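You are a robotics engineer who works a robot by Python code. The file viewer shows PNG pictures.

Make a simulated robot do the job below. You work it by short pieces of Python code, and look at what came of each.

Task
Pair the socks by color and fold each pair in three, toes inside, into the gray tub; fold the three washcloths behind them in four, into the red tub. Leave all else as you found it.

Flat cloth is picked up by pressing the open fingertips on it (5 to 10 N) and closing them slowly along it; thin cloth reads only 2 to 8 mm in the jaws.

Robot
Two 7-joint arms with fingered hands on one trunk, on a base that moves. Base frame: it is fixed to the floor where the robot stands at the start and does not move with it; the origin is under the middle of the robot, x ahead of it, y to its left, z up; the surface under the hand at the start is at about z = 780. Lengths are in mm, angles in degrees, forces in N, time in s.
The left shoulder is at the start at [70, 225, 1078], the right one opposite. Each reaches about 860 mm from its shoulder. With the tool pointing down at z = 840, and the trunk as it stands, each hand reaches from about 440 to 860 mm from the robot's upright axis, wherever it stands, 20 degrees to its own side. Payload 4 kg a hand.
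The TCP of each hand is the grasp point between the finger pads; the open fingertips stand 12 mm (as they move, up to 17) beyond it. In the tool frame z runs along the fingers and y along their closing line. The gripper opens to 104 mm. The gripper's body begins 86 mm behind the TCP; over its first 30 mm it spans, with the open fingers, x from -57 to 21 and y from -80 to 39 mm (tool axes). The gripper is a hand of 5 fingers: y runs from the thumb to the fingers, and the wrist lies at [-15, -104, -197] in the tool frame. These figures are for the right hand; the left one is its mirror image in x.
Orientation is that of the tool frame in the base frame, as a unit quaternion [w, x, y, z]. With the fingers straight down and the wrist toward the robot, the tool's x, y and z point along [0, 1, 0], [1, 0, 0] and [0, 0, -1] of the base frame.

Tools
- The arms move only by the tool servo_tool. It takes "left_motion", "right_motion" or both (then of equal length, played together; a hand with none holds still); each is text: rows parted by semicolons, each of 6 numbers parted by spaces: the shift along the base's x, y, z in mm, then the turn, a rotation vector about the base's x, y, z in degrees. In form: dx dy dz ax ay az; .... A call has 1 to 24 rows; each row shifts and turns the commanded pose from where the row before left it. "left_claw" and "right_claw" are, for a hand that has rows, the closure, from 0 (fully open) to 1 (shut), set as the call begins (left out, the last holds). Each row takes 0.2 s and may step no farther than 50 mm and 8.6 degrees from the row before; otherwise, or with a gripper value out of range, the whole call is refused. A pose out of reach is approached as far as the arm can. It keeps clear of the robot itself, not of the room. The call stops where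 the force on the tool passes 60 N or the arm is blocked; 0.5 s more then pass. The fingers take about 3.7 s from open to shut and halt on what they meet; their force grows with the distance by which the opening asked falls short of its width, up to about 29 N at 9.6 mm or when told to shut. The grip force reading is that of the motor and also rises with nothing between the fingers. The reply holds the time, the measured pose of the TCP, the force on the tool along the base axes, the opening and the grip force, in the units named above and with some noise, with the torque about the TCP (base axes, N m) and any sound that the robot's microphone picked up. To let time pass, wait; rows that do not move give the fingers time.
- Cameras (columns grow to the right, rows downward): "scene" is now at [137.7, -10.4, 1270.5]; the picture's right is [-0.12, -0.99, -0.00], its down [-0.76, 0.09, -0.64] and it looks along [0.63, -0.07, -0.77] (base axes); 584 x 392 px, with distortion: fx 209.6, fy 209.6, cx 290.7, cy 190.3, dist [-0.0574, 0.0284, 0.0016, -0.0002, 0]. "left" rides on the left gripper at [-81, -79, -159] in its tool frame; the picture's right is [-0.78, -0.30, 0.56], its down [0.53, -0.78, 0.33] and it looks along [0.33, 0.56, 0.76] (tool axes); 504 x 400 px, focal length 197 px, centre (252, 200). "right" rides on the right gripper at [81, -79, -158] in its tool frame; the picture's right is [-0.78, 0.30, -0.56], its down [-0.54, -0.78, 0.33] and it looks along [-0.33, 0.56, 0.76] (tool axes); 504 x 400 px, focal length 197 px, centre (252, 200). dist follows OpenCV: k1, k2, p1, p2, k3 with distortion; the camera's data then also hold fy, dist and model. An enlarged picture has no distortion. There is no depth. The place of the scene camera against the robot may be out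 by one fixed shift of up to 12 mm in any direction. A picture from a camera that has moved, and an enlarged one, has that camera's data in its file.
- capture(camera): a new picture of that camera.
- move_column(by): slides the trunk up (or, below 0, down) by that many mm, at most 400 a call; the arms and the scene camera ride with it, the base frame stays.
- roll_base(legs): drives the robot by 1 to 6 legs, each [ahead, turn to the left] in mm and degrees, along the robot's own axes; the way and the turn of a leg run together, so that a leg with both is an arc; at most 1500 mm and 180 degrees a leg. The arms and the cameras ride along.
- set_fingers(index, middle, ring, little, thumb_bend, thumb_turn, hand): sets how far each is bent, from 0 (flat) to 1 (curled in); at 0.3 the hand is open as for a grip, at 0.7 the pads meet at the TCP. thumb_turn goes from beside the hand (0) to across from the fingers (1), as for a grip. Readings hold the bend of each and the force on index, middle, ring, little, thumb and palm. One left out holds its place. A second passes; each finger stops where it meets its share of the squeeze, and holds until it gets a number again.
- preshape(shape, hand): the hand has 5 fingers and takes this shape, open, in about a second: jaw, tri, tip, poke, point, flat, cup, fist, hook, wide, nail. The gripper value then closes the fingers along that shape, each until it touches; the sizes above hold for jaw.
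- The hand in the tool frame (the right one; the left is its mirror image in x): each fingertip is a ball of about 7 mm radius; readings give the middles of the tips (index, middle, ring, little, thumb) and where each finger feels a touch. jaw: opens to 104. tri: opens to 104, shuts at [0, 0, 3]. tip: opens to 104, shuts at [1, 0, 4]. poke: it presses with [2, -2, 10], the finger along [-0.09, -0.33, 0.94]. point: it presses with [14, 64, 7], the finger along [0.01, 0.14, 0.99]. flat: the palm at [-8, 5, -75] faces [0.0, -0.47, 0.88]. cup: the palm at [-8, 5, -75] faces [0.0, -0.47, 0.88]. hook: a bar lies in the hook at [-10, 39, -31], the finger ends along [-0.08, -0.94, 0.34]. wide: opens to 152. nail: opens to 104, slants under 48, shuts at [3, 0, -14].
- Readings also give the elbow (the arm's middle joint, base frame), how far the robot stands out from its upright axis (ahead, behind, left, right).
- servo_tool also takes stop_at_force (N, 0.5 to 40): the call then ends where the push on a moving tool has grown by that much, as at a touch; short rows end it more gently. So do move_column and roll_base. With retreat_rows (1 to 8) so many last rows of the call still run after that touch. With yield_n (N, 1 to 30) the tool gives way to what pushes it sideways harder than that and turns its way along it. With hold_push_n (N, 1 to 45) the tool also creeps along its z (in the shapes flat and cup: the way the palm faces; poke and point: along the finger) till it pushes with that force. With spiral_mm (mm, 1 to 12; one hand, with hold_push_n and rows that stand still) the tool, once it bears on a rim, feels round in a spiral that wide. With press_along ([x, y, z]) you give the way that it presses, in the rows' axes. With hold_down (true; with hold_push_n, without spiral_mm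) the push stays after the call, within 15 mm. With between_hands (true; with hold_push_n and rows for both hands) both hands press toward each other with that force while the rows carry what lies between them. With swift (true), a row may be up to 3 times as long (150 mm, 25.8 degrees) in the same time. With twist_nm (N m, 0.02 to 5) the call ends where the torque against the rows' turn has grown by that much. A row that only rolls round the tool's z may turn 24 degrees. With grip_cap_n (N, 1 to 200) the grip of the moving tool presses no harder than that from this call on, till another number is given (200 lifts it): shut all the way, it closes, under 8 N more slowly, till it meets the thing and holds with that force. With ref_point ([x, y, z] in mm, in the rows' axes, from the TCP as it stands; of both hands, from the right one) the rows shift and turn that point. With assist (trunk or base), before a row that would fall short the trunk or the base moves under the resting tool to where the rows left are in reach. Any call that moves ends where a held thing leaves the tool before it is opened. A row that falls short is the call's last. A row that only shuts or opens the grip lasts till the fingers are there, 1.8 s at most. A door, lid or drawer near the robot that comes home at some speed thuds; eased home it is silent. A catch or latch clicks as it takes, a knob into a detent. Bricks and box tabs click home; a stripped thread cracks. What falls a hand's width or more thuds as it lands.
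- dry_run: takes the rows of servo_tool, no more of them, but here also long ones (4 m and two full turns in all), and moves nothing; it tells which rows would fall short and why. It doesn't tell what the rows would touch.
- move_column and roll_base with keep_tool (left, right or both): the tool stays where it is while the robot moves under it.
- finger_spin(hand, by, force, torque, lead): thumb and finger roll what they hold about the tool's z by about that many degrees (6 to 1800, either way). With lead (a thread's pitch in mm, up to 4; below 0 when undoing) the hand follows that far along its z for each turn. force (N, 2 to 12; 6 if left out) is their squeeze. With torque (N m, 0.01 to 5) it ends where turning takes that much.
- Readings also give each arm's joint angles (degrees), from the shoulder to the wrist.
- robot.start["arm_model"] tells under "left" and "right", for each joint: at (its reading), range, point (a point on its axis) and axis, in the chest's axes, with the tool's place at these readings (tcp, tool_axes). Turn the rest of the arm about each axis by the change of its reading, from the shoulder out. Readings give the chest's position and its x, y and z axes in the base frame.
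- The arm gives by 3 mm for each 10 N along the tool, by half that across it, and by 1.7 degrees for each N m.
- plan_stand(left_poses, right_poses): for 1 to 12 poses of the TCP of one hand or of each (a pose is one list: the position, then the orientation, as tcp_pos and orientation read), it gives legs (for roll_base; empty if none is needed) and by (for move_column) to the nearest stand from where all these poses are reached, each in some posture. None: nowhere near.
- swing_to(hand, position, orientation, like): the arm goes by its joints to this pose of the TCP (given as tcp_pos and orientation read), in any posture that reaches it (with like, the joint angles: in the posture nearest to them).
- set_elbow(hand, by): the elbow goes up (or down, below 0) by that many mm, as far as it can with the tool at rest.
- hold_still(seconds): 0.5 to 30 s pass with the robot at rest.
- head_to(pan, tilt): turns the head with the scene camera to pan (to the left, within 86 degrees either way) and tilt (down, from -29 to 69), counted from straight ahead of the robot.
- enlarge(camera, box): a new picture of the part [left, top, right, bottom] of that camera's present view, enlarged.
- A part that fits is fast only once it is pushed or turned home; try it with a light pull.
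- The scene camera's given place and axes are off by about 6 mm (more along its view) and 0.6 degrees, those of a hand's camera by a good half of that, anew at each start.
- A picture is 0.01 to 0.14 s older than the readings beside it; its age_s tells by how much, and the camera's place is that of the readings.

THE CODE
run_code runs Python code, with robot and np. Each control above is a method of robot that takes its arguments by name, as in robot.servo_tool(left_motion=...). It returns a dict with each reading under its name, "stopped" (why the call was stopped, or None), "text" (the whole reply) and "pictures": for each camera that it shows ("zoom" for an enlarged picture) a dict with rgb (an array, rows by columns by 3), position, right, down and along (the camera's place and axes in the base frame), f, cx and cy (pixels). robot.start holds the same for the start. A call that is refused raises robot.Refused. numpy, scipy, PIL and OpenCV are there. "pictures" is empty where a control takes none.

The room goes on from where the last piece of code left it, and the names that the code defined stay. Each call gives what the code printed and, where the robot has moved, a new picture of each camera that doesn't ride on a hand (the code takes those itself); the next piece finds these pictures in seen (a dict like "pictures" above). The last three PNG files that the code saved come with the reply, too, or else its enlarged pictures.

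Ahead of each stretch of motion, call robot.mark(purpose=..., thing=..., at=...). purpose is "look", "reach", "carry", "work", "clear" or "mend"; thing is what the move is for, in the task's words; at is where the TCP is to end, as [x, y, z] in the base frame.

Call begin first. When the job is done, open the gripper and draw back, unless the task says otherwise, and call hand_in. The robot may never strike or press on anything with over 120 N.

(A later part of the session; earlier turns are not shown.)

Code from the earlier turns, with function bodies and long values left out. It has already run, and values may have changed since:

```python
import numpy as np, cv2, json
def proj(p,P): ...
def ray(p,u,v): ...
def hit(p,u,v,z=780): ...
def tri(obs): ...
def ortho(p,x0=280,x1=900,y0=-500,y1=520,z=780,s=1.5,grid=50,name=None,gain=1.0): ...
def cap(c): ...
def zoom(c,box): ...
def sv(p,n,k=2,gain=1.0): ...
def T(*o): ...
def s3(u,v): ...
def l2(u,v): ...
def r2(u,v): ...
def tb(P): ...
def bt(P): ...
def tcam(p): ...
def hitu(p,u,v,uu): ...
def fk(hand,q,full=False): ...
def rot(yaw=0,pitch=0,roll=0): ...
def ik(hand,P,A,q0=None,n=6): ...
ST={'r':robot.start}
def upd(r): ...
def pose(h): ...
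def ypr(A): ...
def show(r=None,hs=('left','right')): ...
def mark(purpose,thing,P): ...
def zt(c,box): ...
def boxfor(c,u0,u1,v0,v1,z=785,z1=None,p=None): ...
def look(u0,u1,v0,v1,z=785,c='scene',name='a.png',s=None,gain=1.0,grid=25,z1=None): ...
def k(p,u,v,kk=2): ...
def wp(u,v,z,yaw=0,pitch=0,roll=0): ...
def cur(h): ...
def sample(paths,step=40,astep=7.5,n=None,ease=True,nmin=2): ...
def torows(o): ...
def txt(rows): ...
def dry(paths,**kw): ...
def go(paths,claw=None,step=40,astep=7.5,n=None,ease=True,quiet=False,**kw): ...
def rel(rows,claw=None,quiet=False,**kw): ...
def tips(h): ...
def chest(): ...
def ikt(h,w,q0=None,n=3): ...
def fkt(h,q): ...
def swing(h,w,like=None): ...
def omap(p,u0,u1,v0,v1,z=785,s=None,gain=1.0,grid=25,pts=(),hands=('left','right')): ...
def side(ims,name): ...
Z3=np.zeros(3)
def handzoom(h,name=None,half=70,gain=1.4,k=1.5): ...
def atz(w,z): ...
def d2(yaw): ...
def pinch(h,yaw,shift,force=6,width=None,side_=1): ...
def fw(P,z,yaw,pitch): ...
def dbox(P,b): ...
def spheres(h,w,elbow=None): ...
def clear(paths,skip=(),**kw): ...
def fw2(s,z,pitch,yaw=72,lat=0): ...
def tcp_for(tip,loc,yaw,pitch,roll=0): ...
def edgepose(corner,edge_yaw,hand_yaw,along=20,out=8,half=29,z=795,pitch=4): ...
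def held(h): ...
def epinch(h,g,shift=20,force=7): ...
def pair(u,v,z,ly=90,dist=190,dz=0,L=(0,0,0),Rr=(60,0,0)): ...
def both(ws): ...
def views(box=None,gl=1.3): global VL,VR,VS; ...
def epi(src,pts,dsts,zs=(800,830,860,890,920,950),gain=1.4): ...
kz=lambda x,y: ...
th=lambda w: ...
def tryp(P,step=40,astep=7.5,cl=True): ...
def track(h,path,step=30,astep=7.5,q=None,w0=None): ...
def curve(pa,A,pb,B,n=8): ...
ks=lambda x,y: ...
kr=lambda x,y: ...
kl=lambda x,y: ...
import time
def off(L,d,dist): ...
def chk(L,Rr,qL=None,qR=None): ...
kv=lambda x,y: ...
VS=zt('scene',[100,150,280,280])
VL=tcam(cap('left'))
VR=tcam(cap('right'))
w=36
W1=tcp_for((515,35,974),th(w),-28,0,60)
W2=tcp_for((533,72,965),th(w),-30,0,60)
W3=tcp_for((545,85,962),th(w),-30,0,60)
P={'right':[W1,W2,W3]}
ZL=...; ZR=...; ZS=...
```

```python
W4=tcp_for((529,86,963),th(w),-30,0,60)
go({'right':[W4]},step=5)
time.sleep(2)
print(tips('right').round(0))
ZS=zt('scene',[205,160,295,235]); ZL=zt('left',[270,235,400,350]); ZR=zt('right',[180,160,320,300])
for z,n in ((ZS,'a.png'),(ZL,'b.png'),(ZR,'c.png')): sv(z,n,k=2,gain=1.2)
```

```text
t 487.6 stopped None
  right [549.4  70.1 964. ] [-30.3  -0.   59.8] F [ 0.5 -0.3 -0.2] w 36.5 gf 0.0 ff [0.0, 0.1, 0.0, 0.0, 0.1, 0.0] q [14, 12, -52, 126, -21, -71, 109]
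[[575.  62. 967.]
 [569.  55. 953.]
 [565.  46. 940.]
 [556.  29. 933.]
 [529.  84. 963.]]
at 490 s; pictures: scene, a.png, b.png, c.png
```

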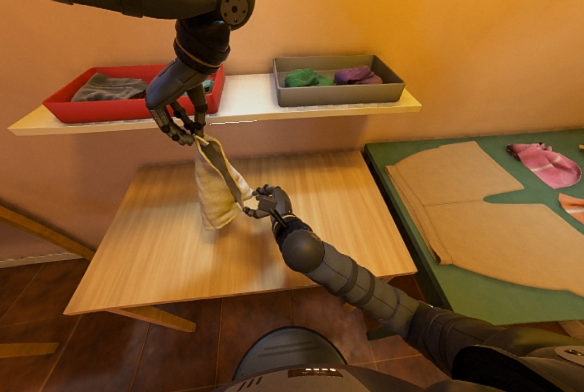

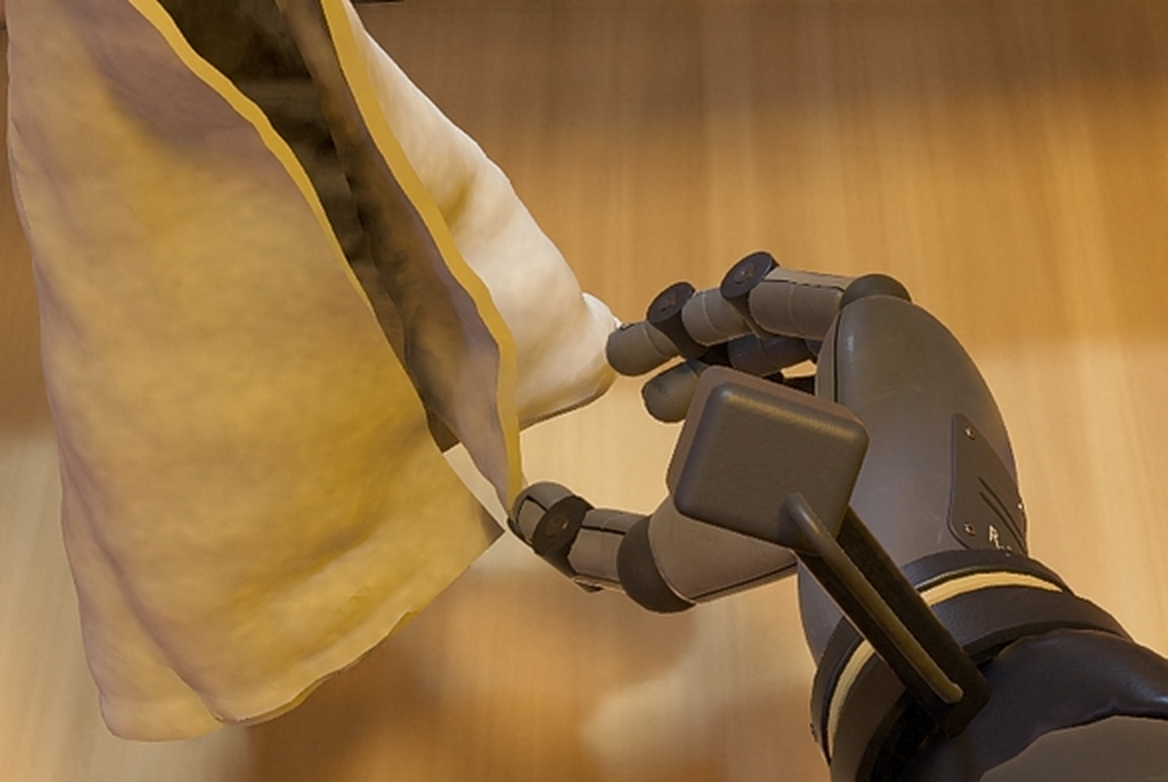

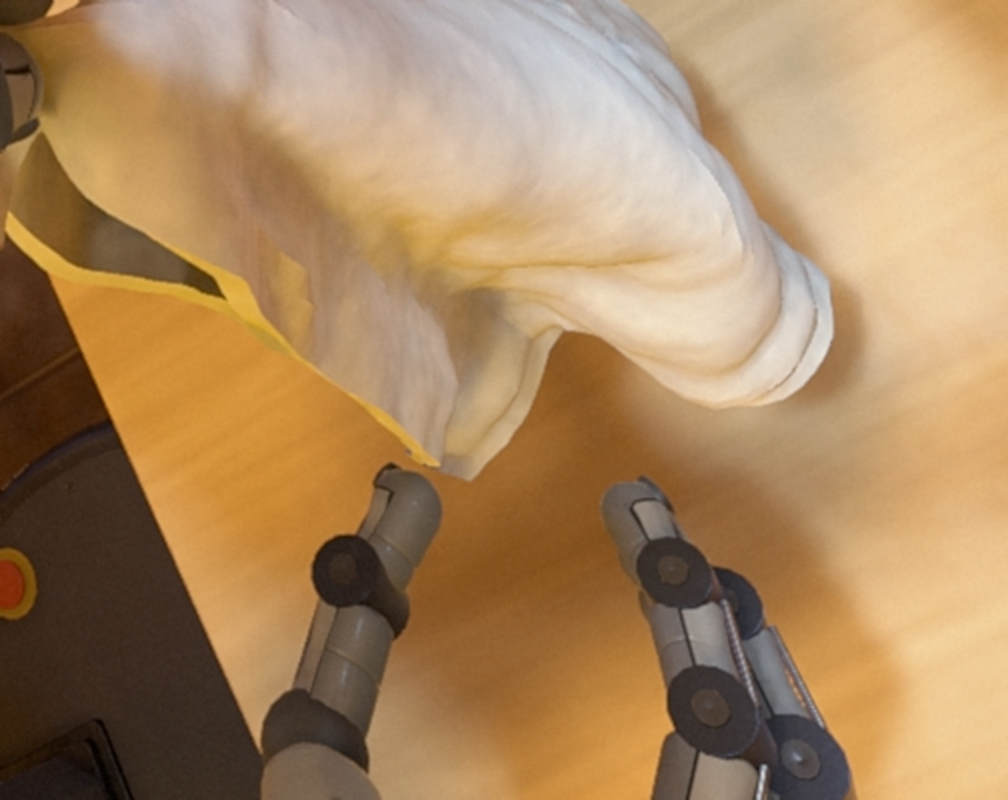

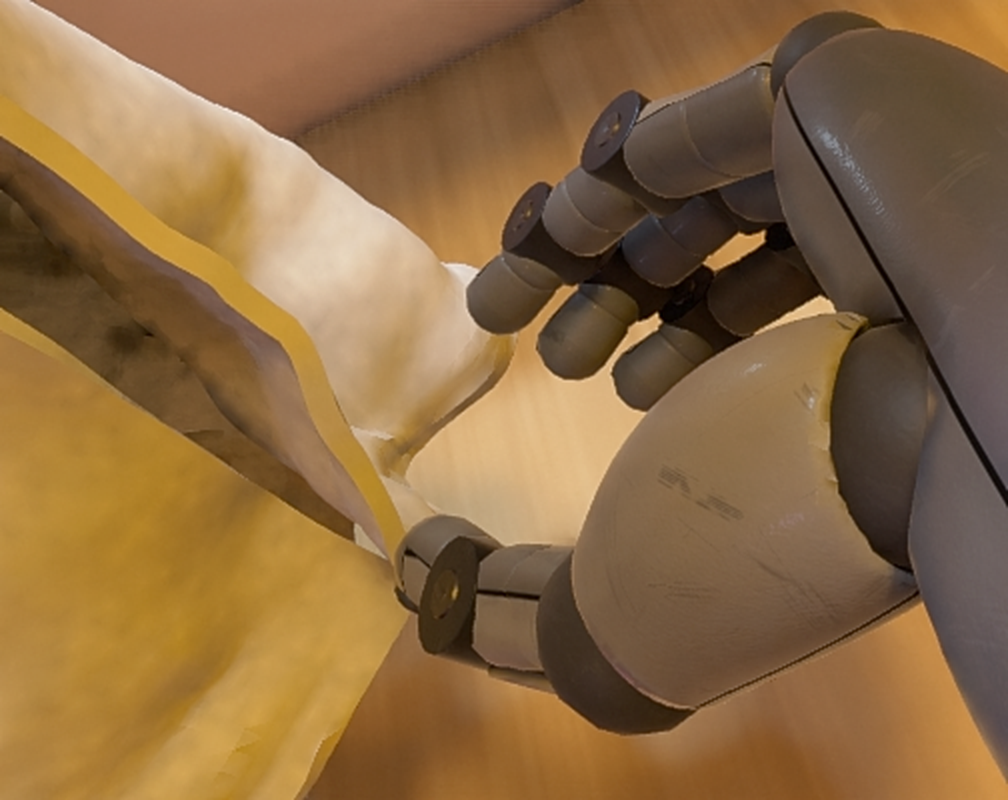

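```python
mark('mend','beige washcloth',[538,48,968])
W5=tcp_for((517,62,966),th(w),-32,0,60)
go({'right':[W5]},step=7)
time.sleep(2)
print(tips('right').round(0))
ZS=zt('scene',[205,160,295,235]); ZL=zt('left',[270,235,400,350]); ZR=zt('right',[180,160,320,300])
for z,n in ((ZS,'a.png'),(ZL,'b.png'),(ZR,'c.png')): sv(z,n,k=2,gain=1.2)
```

```text
t 491.4 stopped None
  right [536.9  46.3 967.6] [-31.8   0.1  59.8] F [ 0.7 -1.3  0.2] w 36.5 gf 0.1 ff [0.1, 0.1, 0.0, 0.0, 0.0, 0.0] q [12, 16, -51, 131, -21, -73, 110]
[[562.  38. 970.]
 [556.  31. 956.]
 [552.  21. 944.]
 [543.   4. 936.]
 [517.  61. 967.]]
at 492 s; pictures: scene, a.png, b.png, c.png
```

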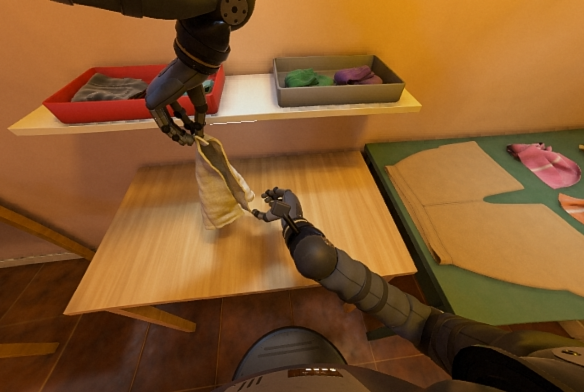

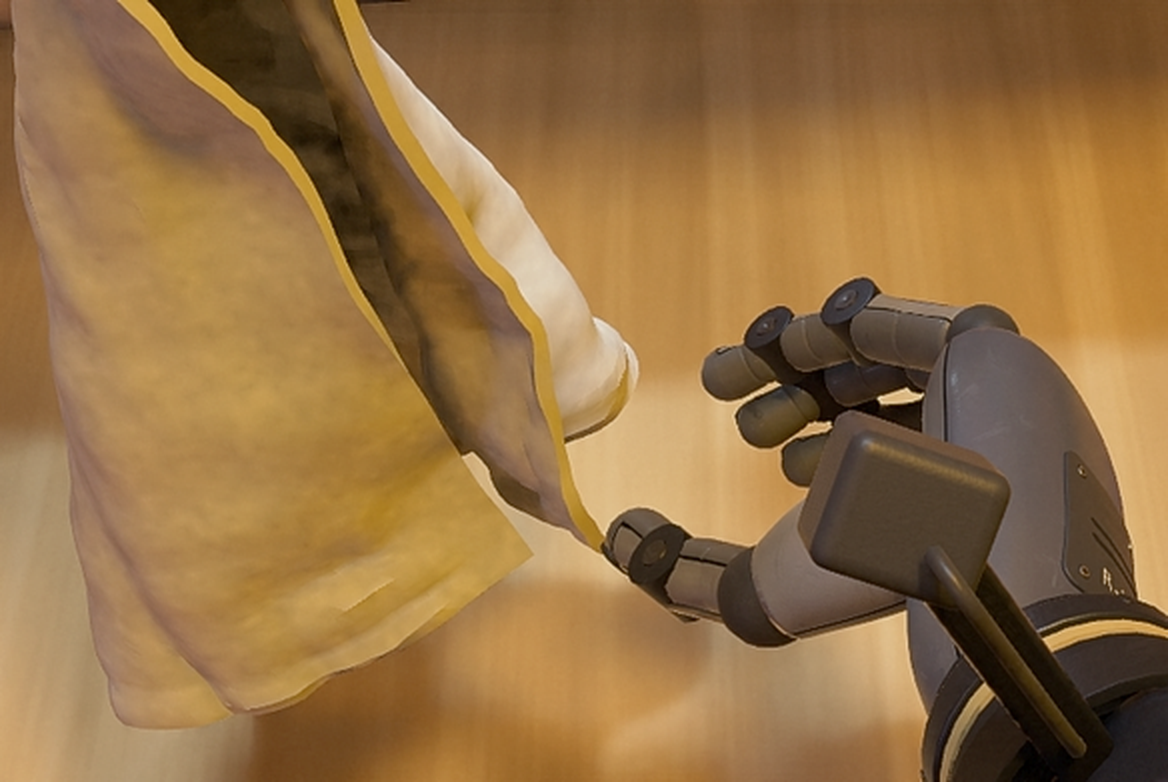

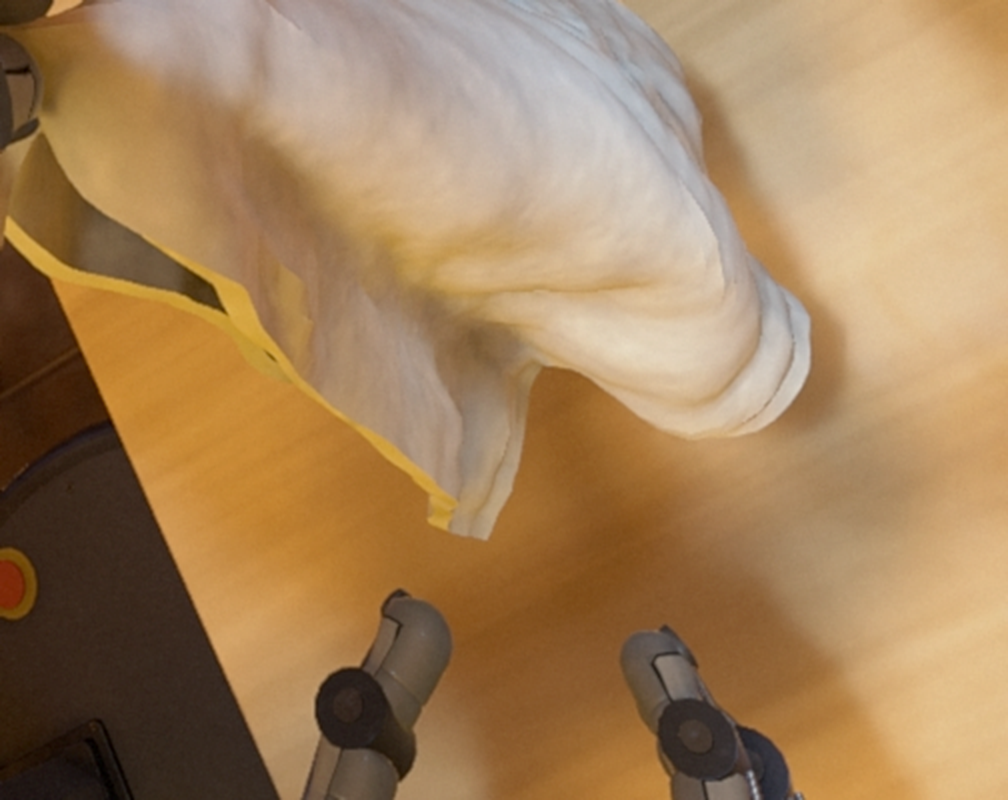

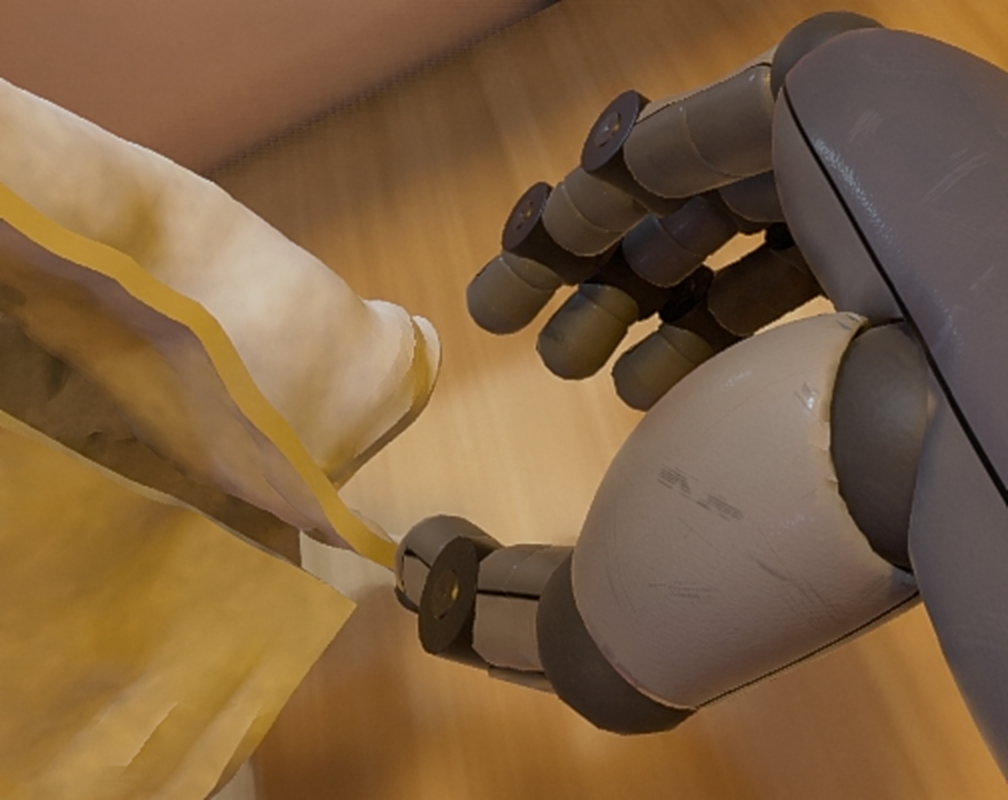

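```python
time.sleep(2)
ZS2=zt('scene',[205,160,295,235]); ZL2=zt('left',[270,235,400,350]); ZR2=zt('right',[180,160,320,300])
print(np.abs(ZL2['rgb'].astype(int)-ZL['rgb']).mean())
print('Ea L-R')
Ea=curve(ZR,[(100,255),(200,320),(250,400),(310,475),(350,530),(392,555)],ZL,[(230,300),(290,375),(370,435),(430,485),(450,503),(438,522),(465,537),(488,538)])
C=T(k(ZS,532,557),k(ZR,357,604))
print('Ec');Ec=curve(ZR,[(60,445),(170,502),(260,545),(320,580)],ZS,[(260,130),(310,205),(350,290),(400,360),(460,450),(532,557)])
print('thumb by L,R'); T(k(ZL,420,630),k(ZR,440,555)); print('index'); T(k(ZL,655,665),k(ZR,502,297))
for nm,z in (('L',ZL),('R',ZR),('S',ZS)): print(nm,(proj(z,tips('right'))*2).round(0)[[0,4]])
sv(ZL2,'b.png',gain=1.2)
```

```text
21.07561507936508
Ea L-R
[100. 255.] [420. 476.] [ 555.   85. 1026.] 0.5
[200. 320.] [438. 522.] [ 549.   78. 1011.] 0.3
[250. 400.] [448. 501.] [547.  81. 992.] 0.3
[310. 475.] [441. 524.] [539.  79. 977.] 0.2
[350. 530.] [443. 525.] [536.  79. 964.] 0.2
[392. 555.] [458. 533.] [535.  77. 953.] 0.3
[533.  89. 943.] [array([-0.6, -3.4]), array([2. , 4.2])]
Ec
[ 60. 445.] [410. 376.] [ 541.  106. 1007.] 0.2
[170. 502.] [448. 431.] [541. 102. 984.] 0.8
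[260. 545.] [480. 480.] [543.  98. 961.] 0.6
[320. 580.] [507. 520.] [540.  94. 948.] 1.0
thumb by L,R
[521.  63. 968.] [array([1.6, 1.4]), array([-2. ,  1.5])]
index
[563.  40. 972.] [array([1.8, 1.9]), array([-1.8,  1.3])]
L [[665. 681.]
 [415. 648.]]
R [[515. 302.]
 [454. 577.]]
S [[718. 374.]
 [628. 541.]]
at 492 s; pictures: b.png
```

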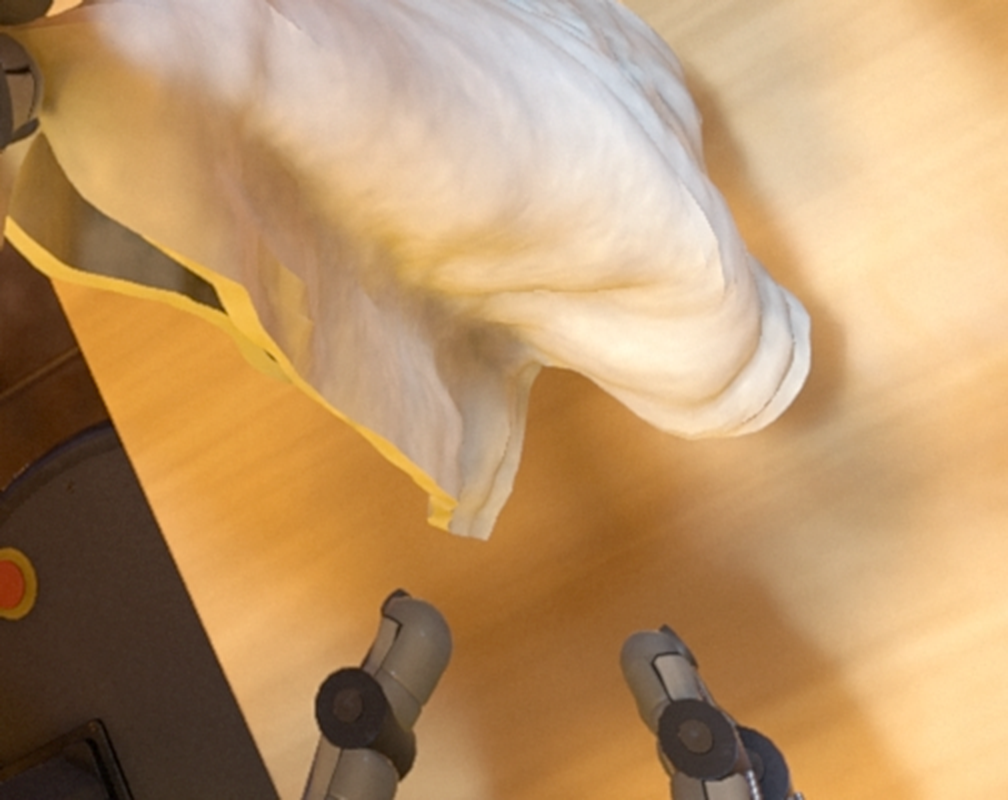

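```python
W6=tcp_for((513,76,966),th(w),-19,0,70); W7=tcp_for((515,93.5,966),th(w),-10,0,78)
print(W6,W7)
P={'right':[W6,W7]}
if tryp(P,step=8,astep=5):
    mark('reach','beige washcloth',W7[:3])
    go(P,step=8,astep=5)
    time.sleep(1.5)
    print(tips('right').round(0))
    ZS=zt('scene',[195,160,285,235]); ZL=zt('left',[270,235,400,350]); ZR=zt('right',[180,160,320,300])
    for z,n in ((ZS,'a.png'),(ZL,'b.png'),(ZR,'c.png')): sv(z,n,k=2,gain=1.2)
```

```text
[536.1929217   65.03252158 967.02606043 -19.           0.
  70.        ] [539.60303706  86.18210945 966.62373507 -10.           0.
  78.        ]
right {}
8 ok
t 493.8 stopped None
  right [540.2  86.5 967. ] [-10.   -0.2  78.3] F [-0.9  0.7 -1.2] w 36.5 gf 0.1 ff [0.1, 0.0, 0.0, 0.1, 0.0, 0.0] q [15, 26, -50, 120, -4, -31, 115]
[[567.  87. 972.]
 [565.  83. 955.]
 [565.  77. 940.]
 [563.  61. 927.]
 [516.  93. 967.]]
at 494 s; pictures: scene, a.png, b.png, c.png
```

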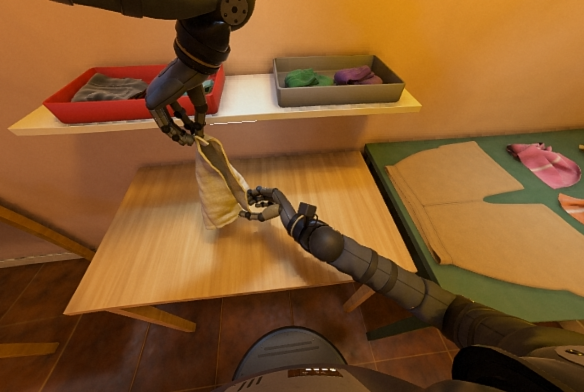

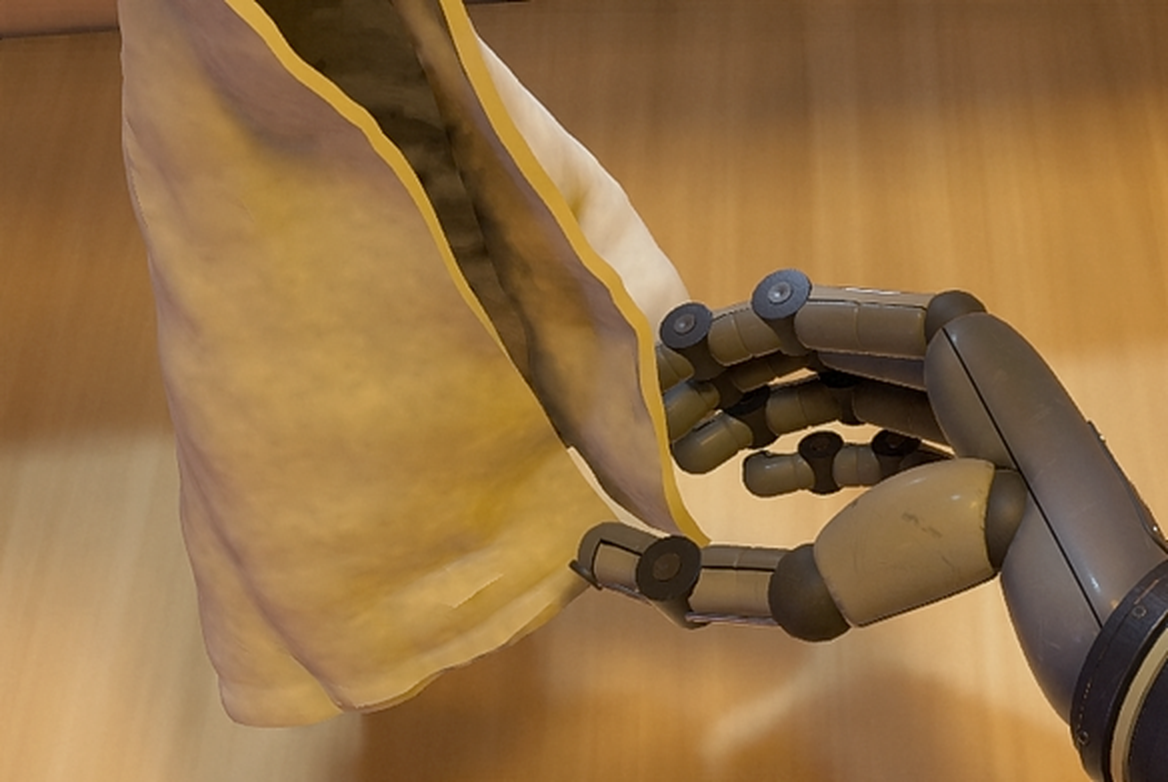

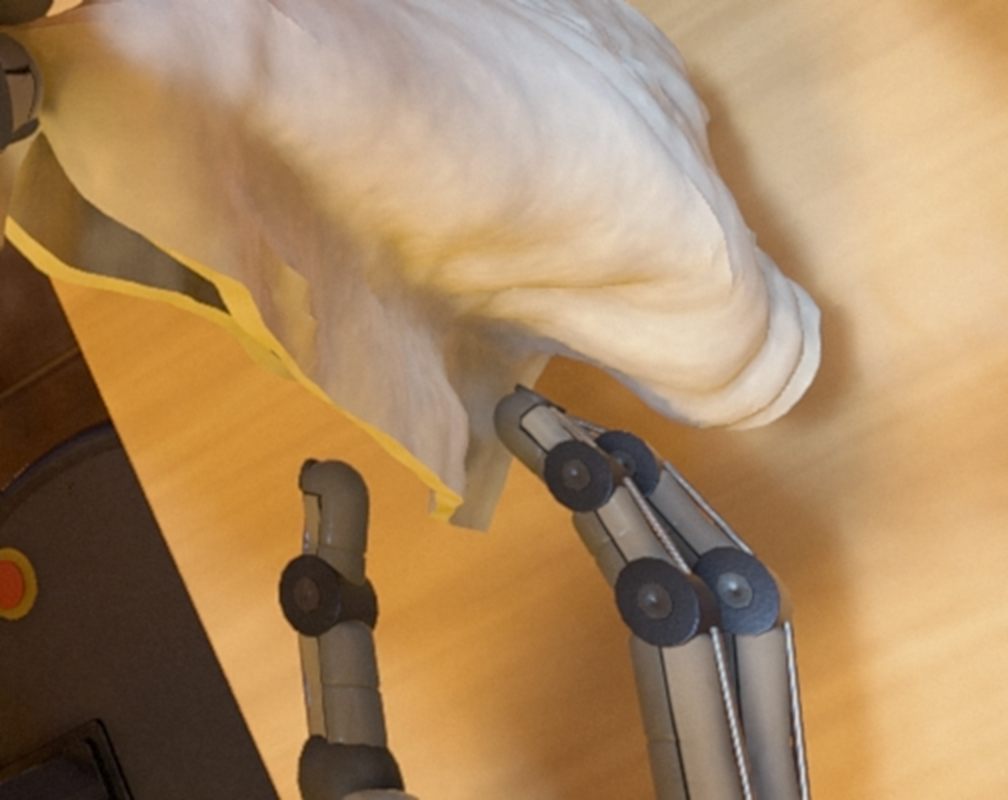

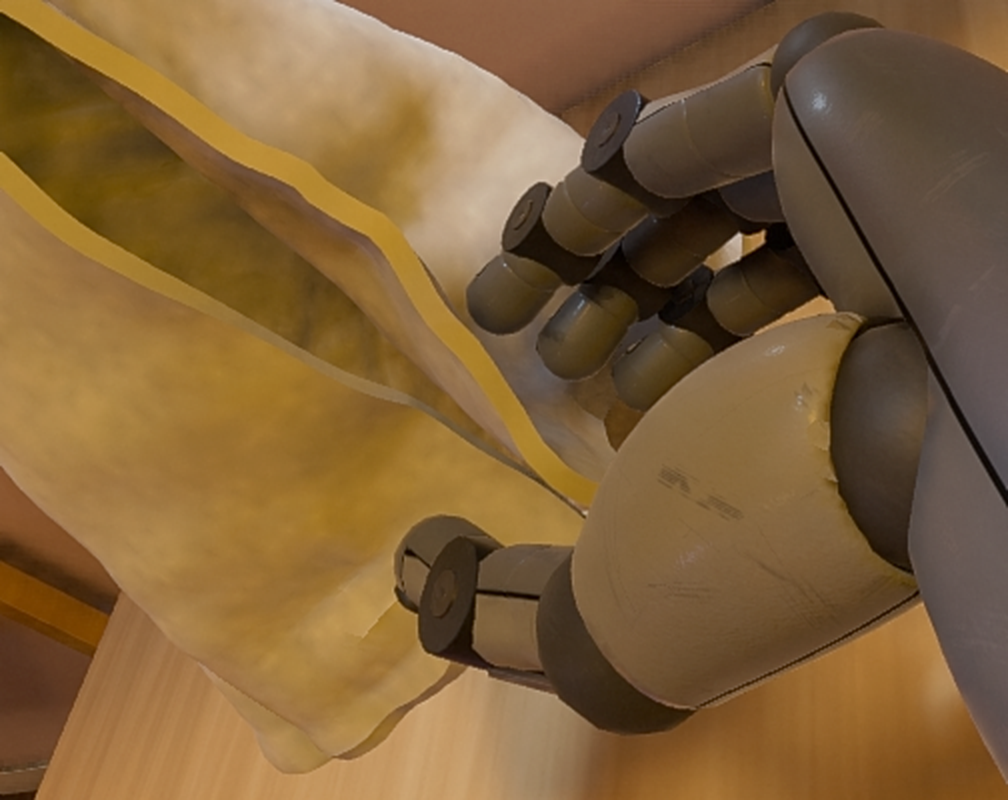

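```python
r=rel({'right':[np.array([0.7,0,0])]*6+[Z3]*3},claw={'right':1})
print(r['right_fingertips'])
ZS=zt('scene',[195,160,285,235]); ZL=zt('left',[270,235,400,350]); ZR=zt('right',[180,160,320,300])
for z,n in ((ZS,'a.png'),(ZL,'b.png'),(ZR,'c.png')): sv(z,n,k=2,gain=1.2)
```

```text
t 497.5 stopped None
  right [544.7  85.8 966.5] [-10.1  -0.1  78.2] F [-0.5 -0.4  0.2] w 0.0 gf 28.8 ff [0.0, 0.0, 0.0, 0.0, 0.1, 0.1] q [15, 26, -50, 119, -4, -31, 115]
[[7.0, 5.1, 4.7], [-12.2, -0.2, 4.4], [-26.8, -1.5, 0.2], [-42.0, 0.4, -11.8], [1.4, -6.7, 3.2]]
at 498 s; pictures: scene, a.png, b.png, c.png
```

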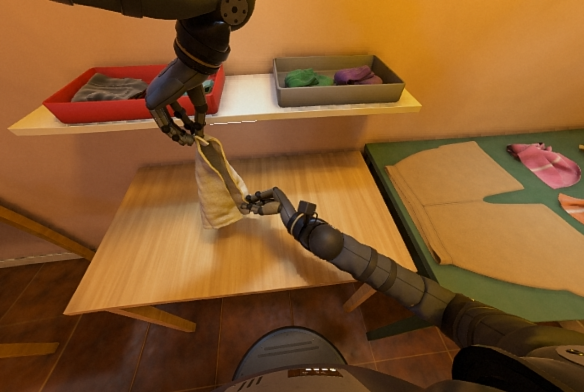

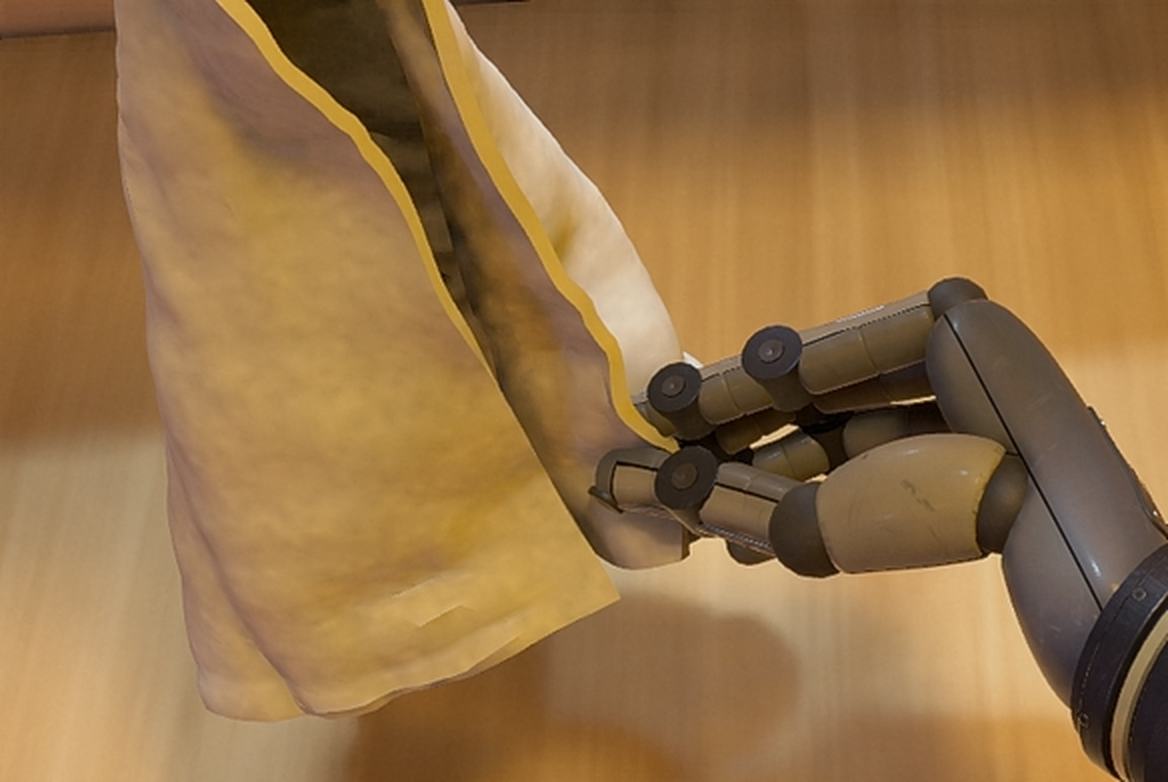

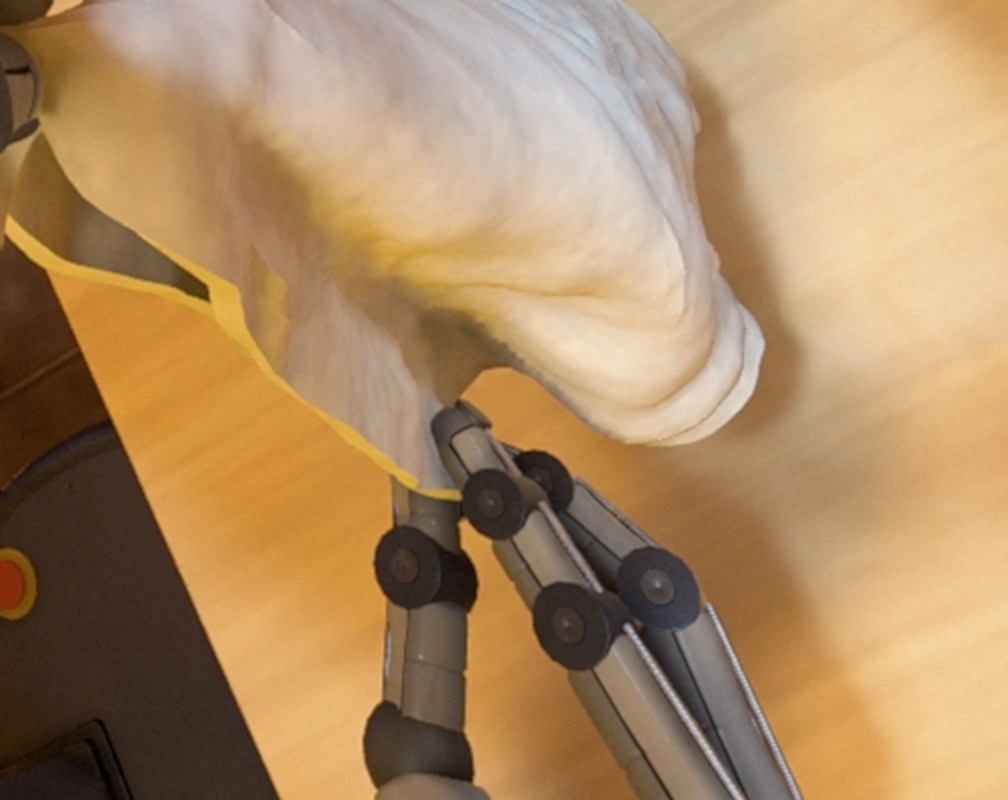

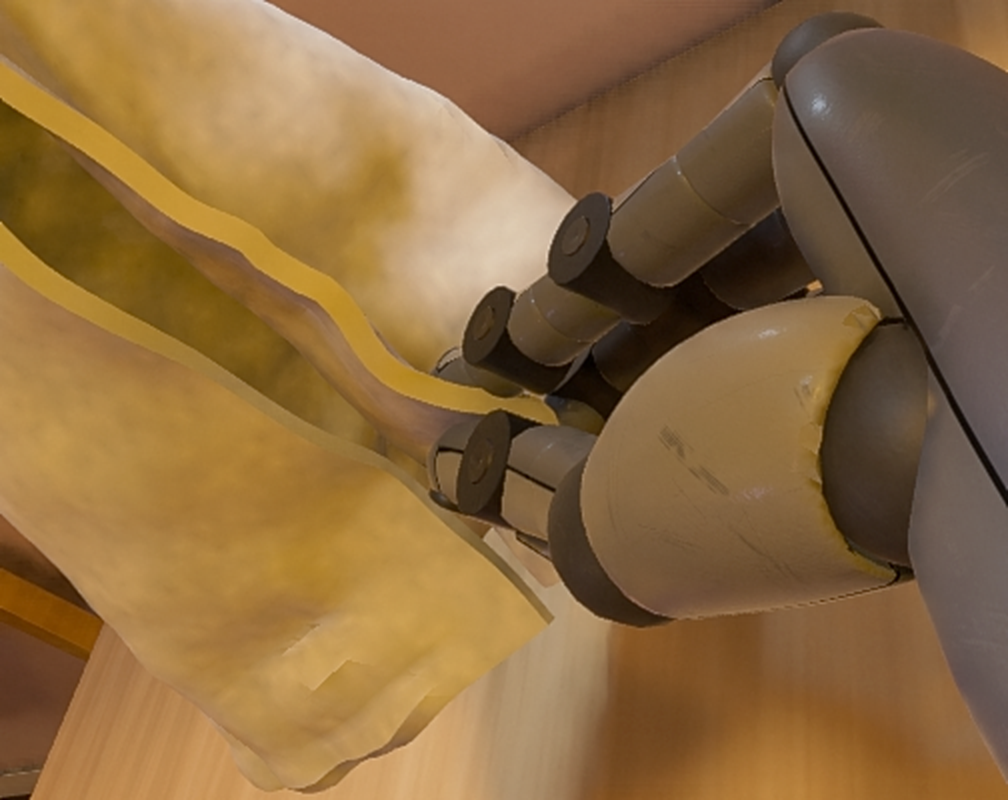

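```python
ws=[(wp(557,182,1158,60),wp(537,44,994,-4,0,56)),
    (wp(535,207,1125,28),wp(523,12,1036,4,0,30)),
    (wp(505,218,1080,0),wp(505,3,1080,12,0,6))]
for L_,R_ in ws: print(round(np.linalg.norm(L_[:3]-R_[:3])))
P=both(ws); tryp(P,astep=6)
o=sample(P,40,6,None,True); print([round(np.linalg.norm(a[:3]-b[:3])) for a,b in zip(o['left'],o['right'])])
qL=np.array(ST['r']['left_joint angles']); qR=np.array(ST['r']['right_joint angles'])
for L_,R_ in ws+[pair(540,110,1000,dist=215,Rr=(12,0,6)),pair(600,110,888,dist=215,Rr=(12,0,6)),pair(480,110,815,dist=215,L=(0,25,0),Rr=(8,25,3))]:
    qL,e1,_=ikt('left',L_,qL,1); qR,e2,_=ikt('right',R_,qR,1); print(qL.round(0),round(e1,1),qR.round(0),round(e2,1))
```

```text
215
215
215
left {}
right {}
hands (33, 13)
17 ok
[215, 215, 214, 215, 215, 215, 215, 216, 216, 216, 215, 214, 213, 213, 214, 214, 215]
[ 138.   26. -120.  110.  100.  -97.  129.] 0.0 [ 25.  29. -43. 130.  24. -60.  88.] 0.0
[ 128.   47. -109.  128.   81.  -92.  105.] 0.0 [ 75.  41. -76. 132.  47. -72.  99.] 0.0
[109.  64. -94. 139.  69. -83.  76.] 0.0 [110.  31. -96. 129.  69. -76.  94.] 0.0
[ 87.  62. -89. 134.  52. -79.  75.] 0.0 [ 92.  31. -95. 124.  52. -77.  89.] 0.0
[ 61.  54. -78. 117.  35. -70.  68.] 0.0 [ 66.  29. -84. 108.  35. -72.  73.] 0.0
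[  9.  59. -66. 131. -34. -66.  90.] 0.0 [ 15.  27. -73. 122. -35. -74.  74.] 0.0
at 498 s; pictures: scene
```

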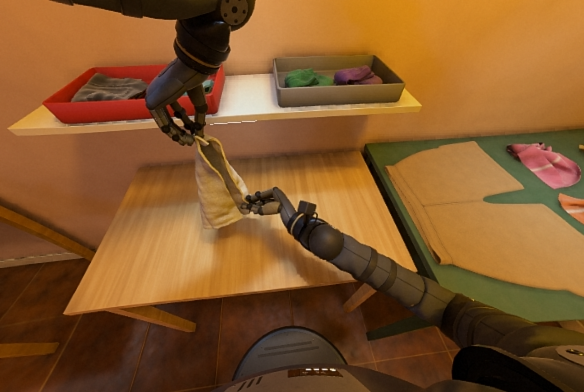

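```python
mark('work','beige washcloth',[505,3,1080])
go(P,astep=6)
time.sleep(1.5)
views([140,110,380,320])
```

```text
t 501.4 stopped None
  left [ 505.5  217.8 1079.3] [ 0.2  0.1 -0.1] F [0.3 1.2 0.7] w 0.0 gf 28.8 ff [0.0, 0.0, 0.0, 0.1, 0.1, 0.0] q [136, 59, -125, 139, 72, -69, 82]
  right [ 504.2    3.8 1079.9] [12. -0.  6.] F [ 0.4 -0.5 -1. ] w 0.0 gf 29.5 ff [0.1, 0.0, 0.0, 0.0, 0.0, 0.0] q [81, 26, -67, 129, 58, -101, 82]
at 503 s; pictures: scene, a.png, b.png, c.png
```

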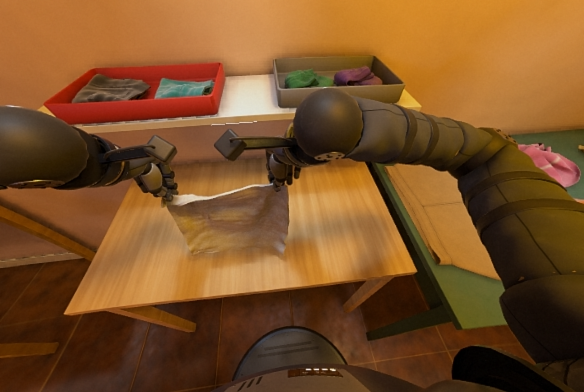

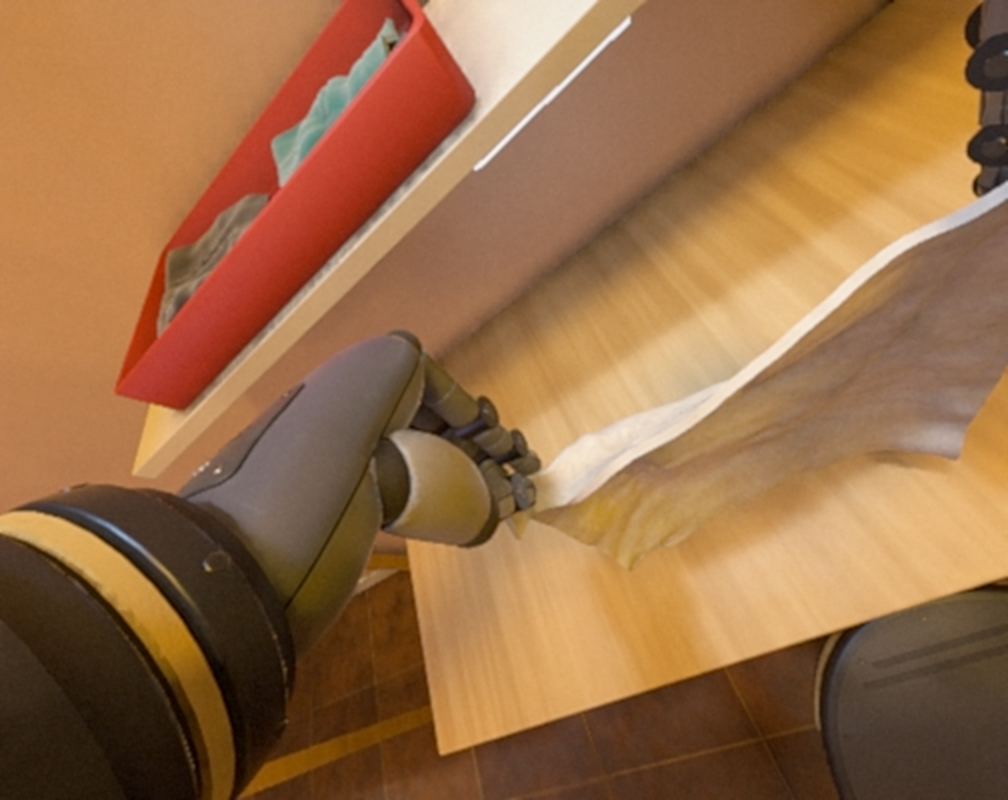

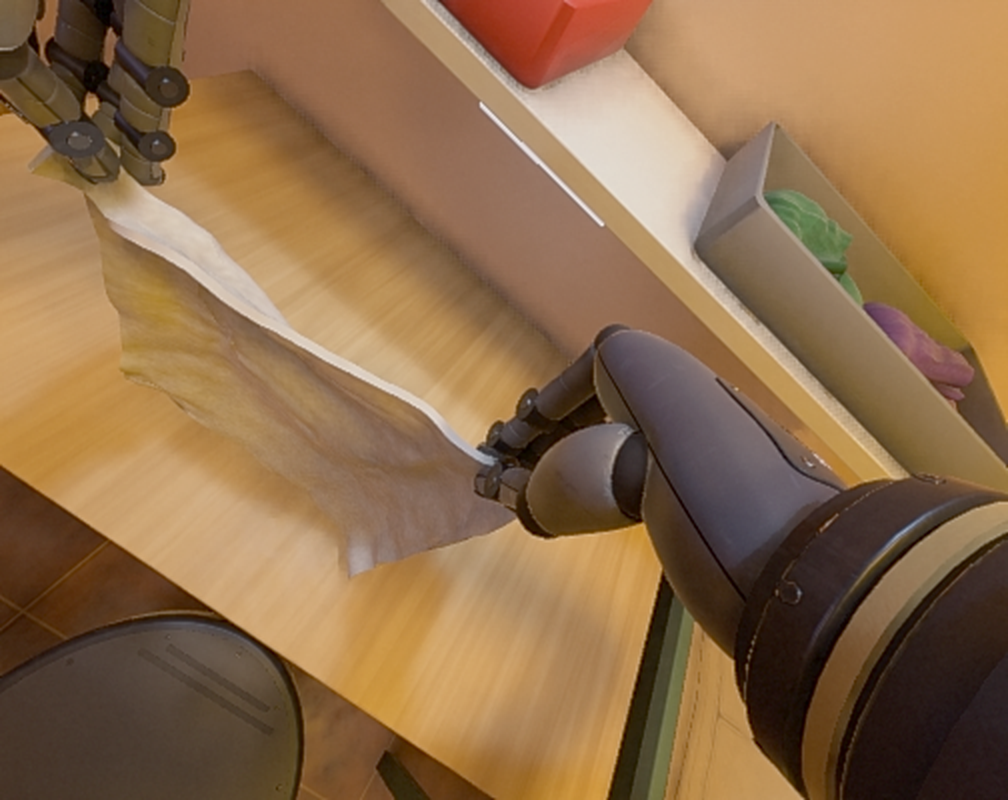

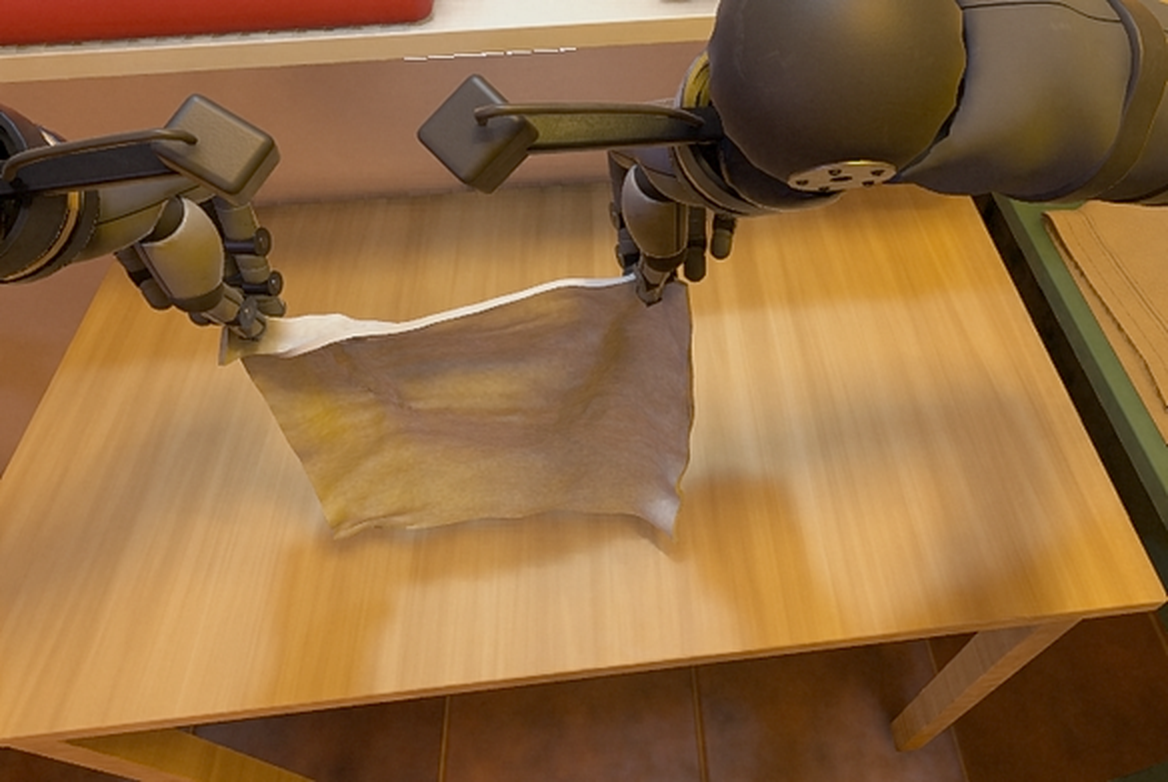

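```python
time.sleep(1.5)
ZS=zt('scene',[160,180,310,270]); ZL=zt('left',[250,160,504,310]); ZR=zt('right',[20,100,280,310])
for z,n in ((ZS,'a.png'),(ZL,'b.png'),(ZR,'c.png')): sv(z,n,k=2,gain=1.3)
T(k(VS,335,540),k(VL,630,570),k(VR,121,373)); T(k(VS,675,538),k(VL,960,458),k(VR,351,577))
```

```text
[472. 250. 858.] [array([-2.5, -1.8]), array([-1.1, -0. ]), array([1.3, 3.8])]
[457.  -2. 822.] [array([-2.3,  0.5]), array([-1.8, -0.5]), array([1.5, 2.1])]
at 504 s; pictures: a.png, b.png, c.png
```

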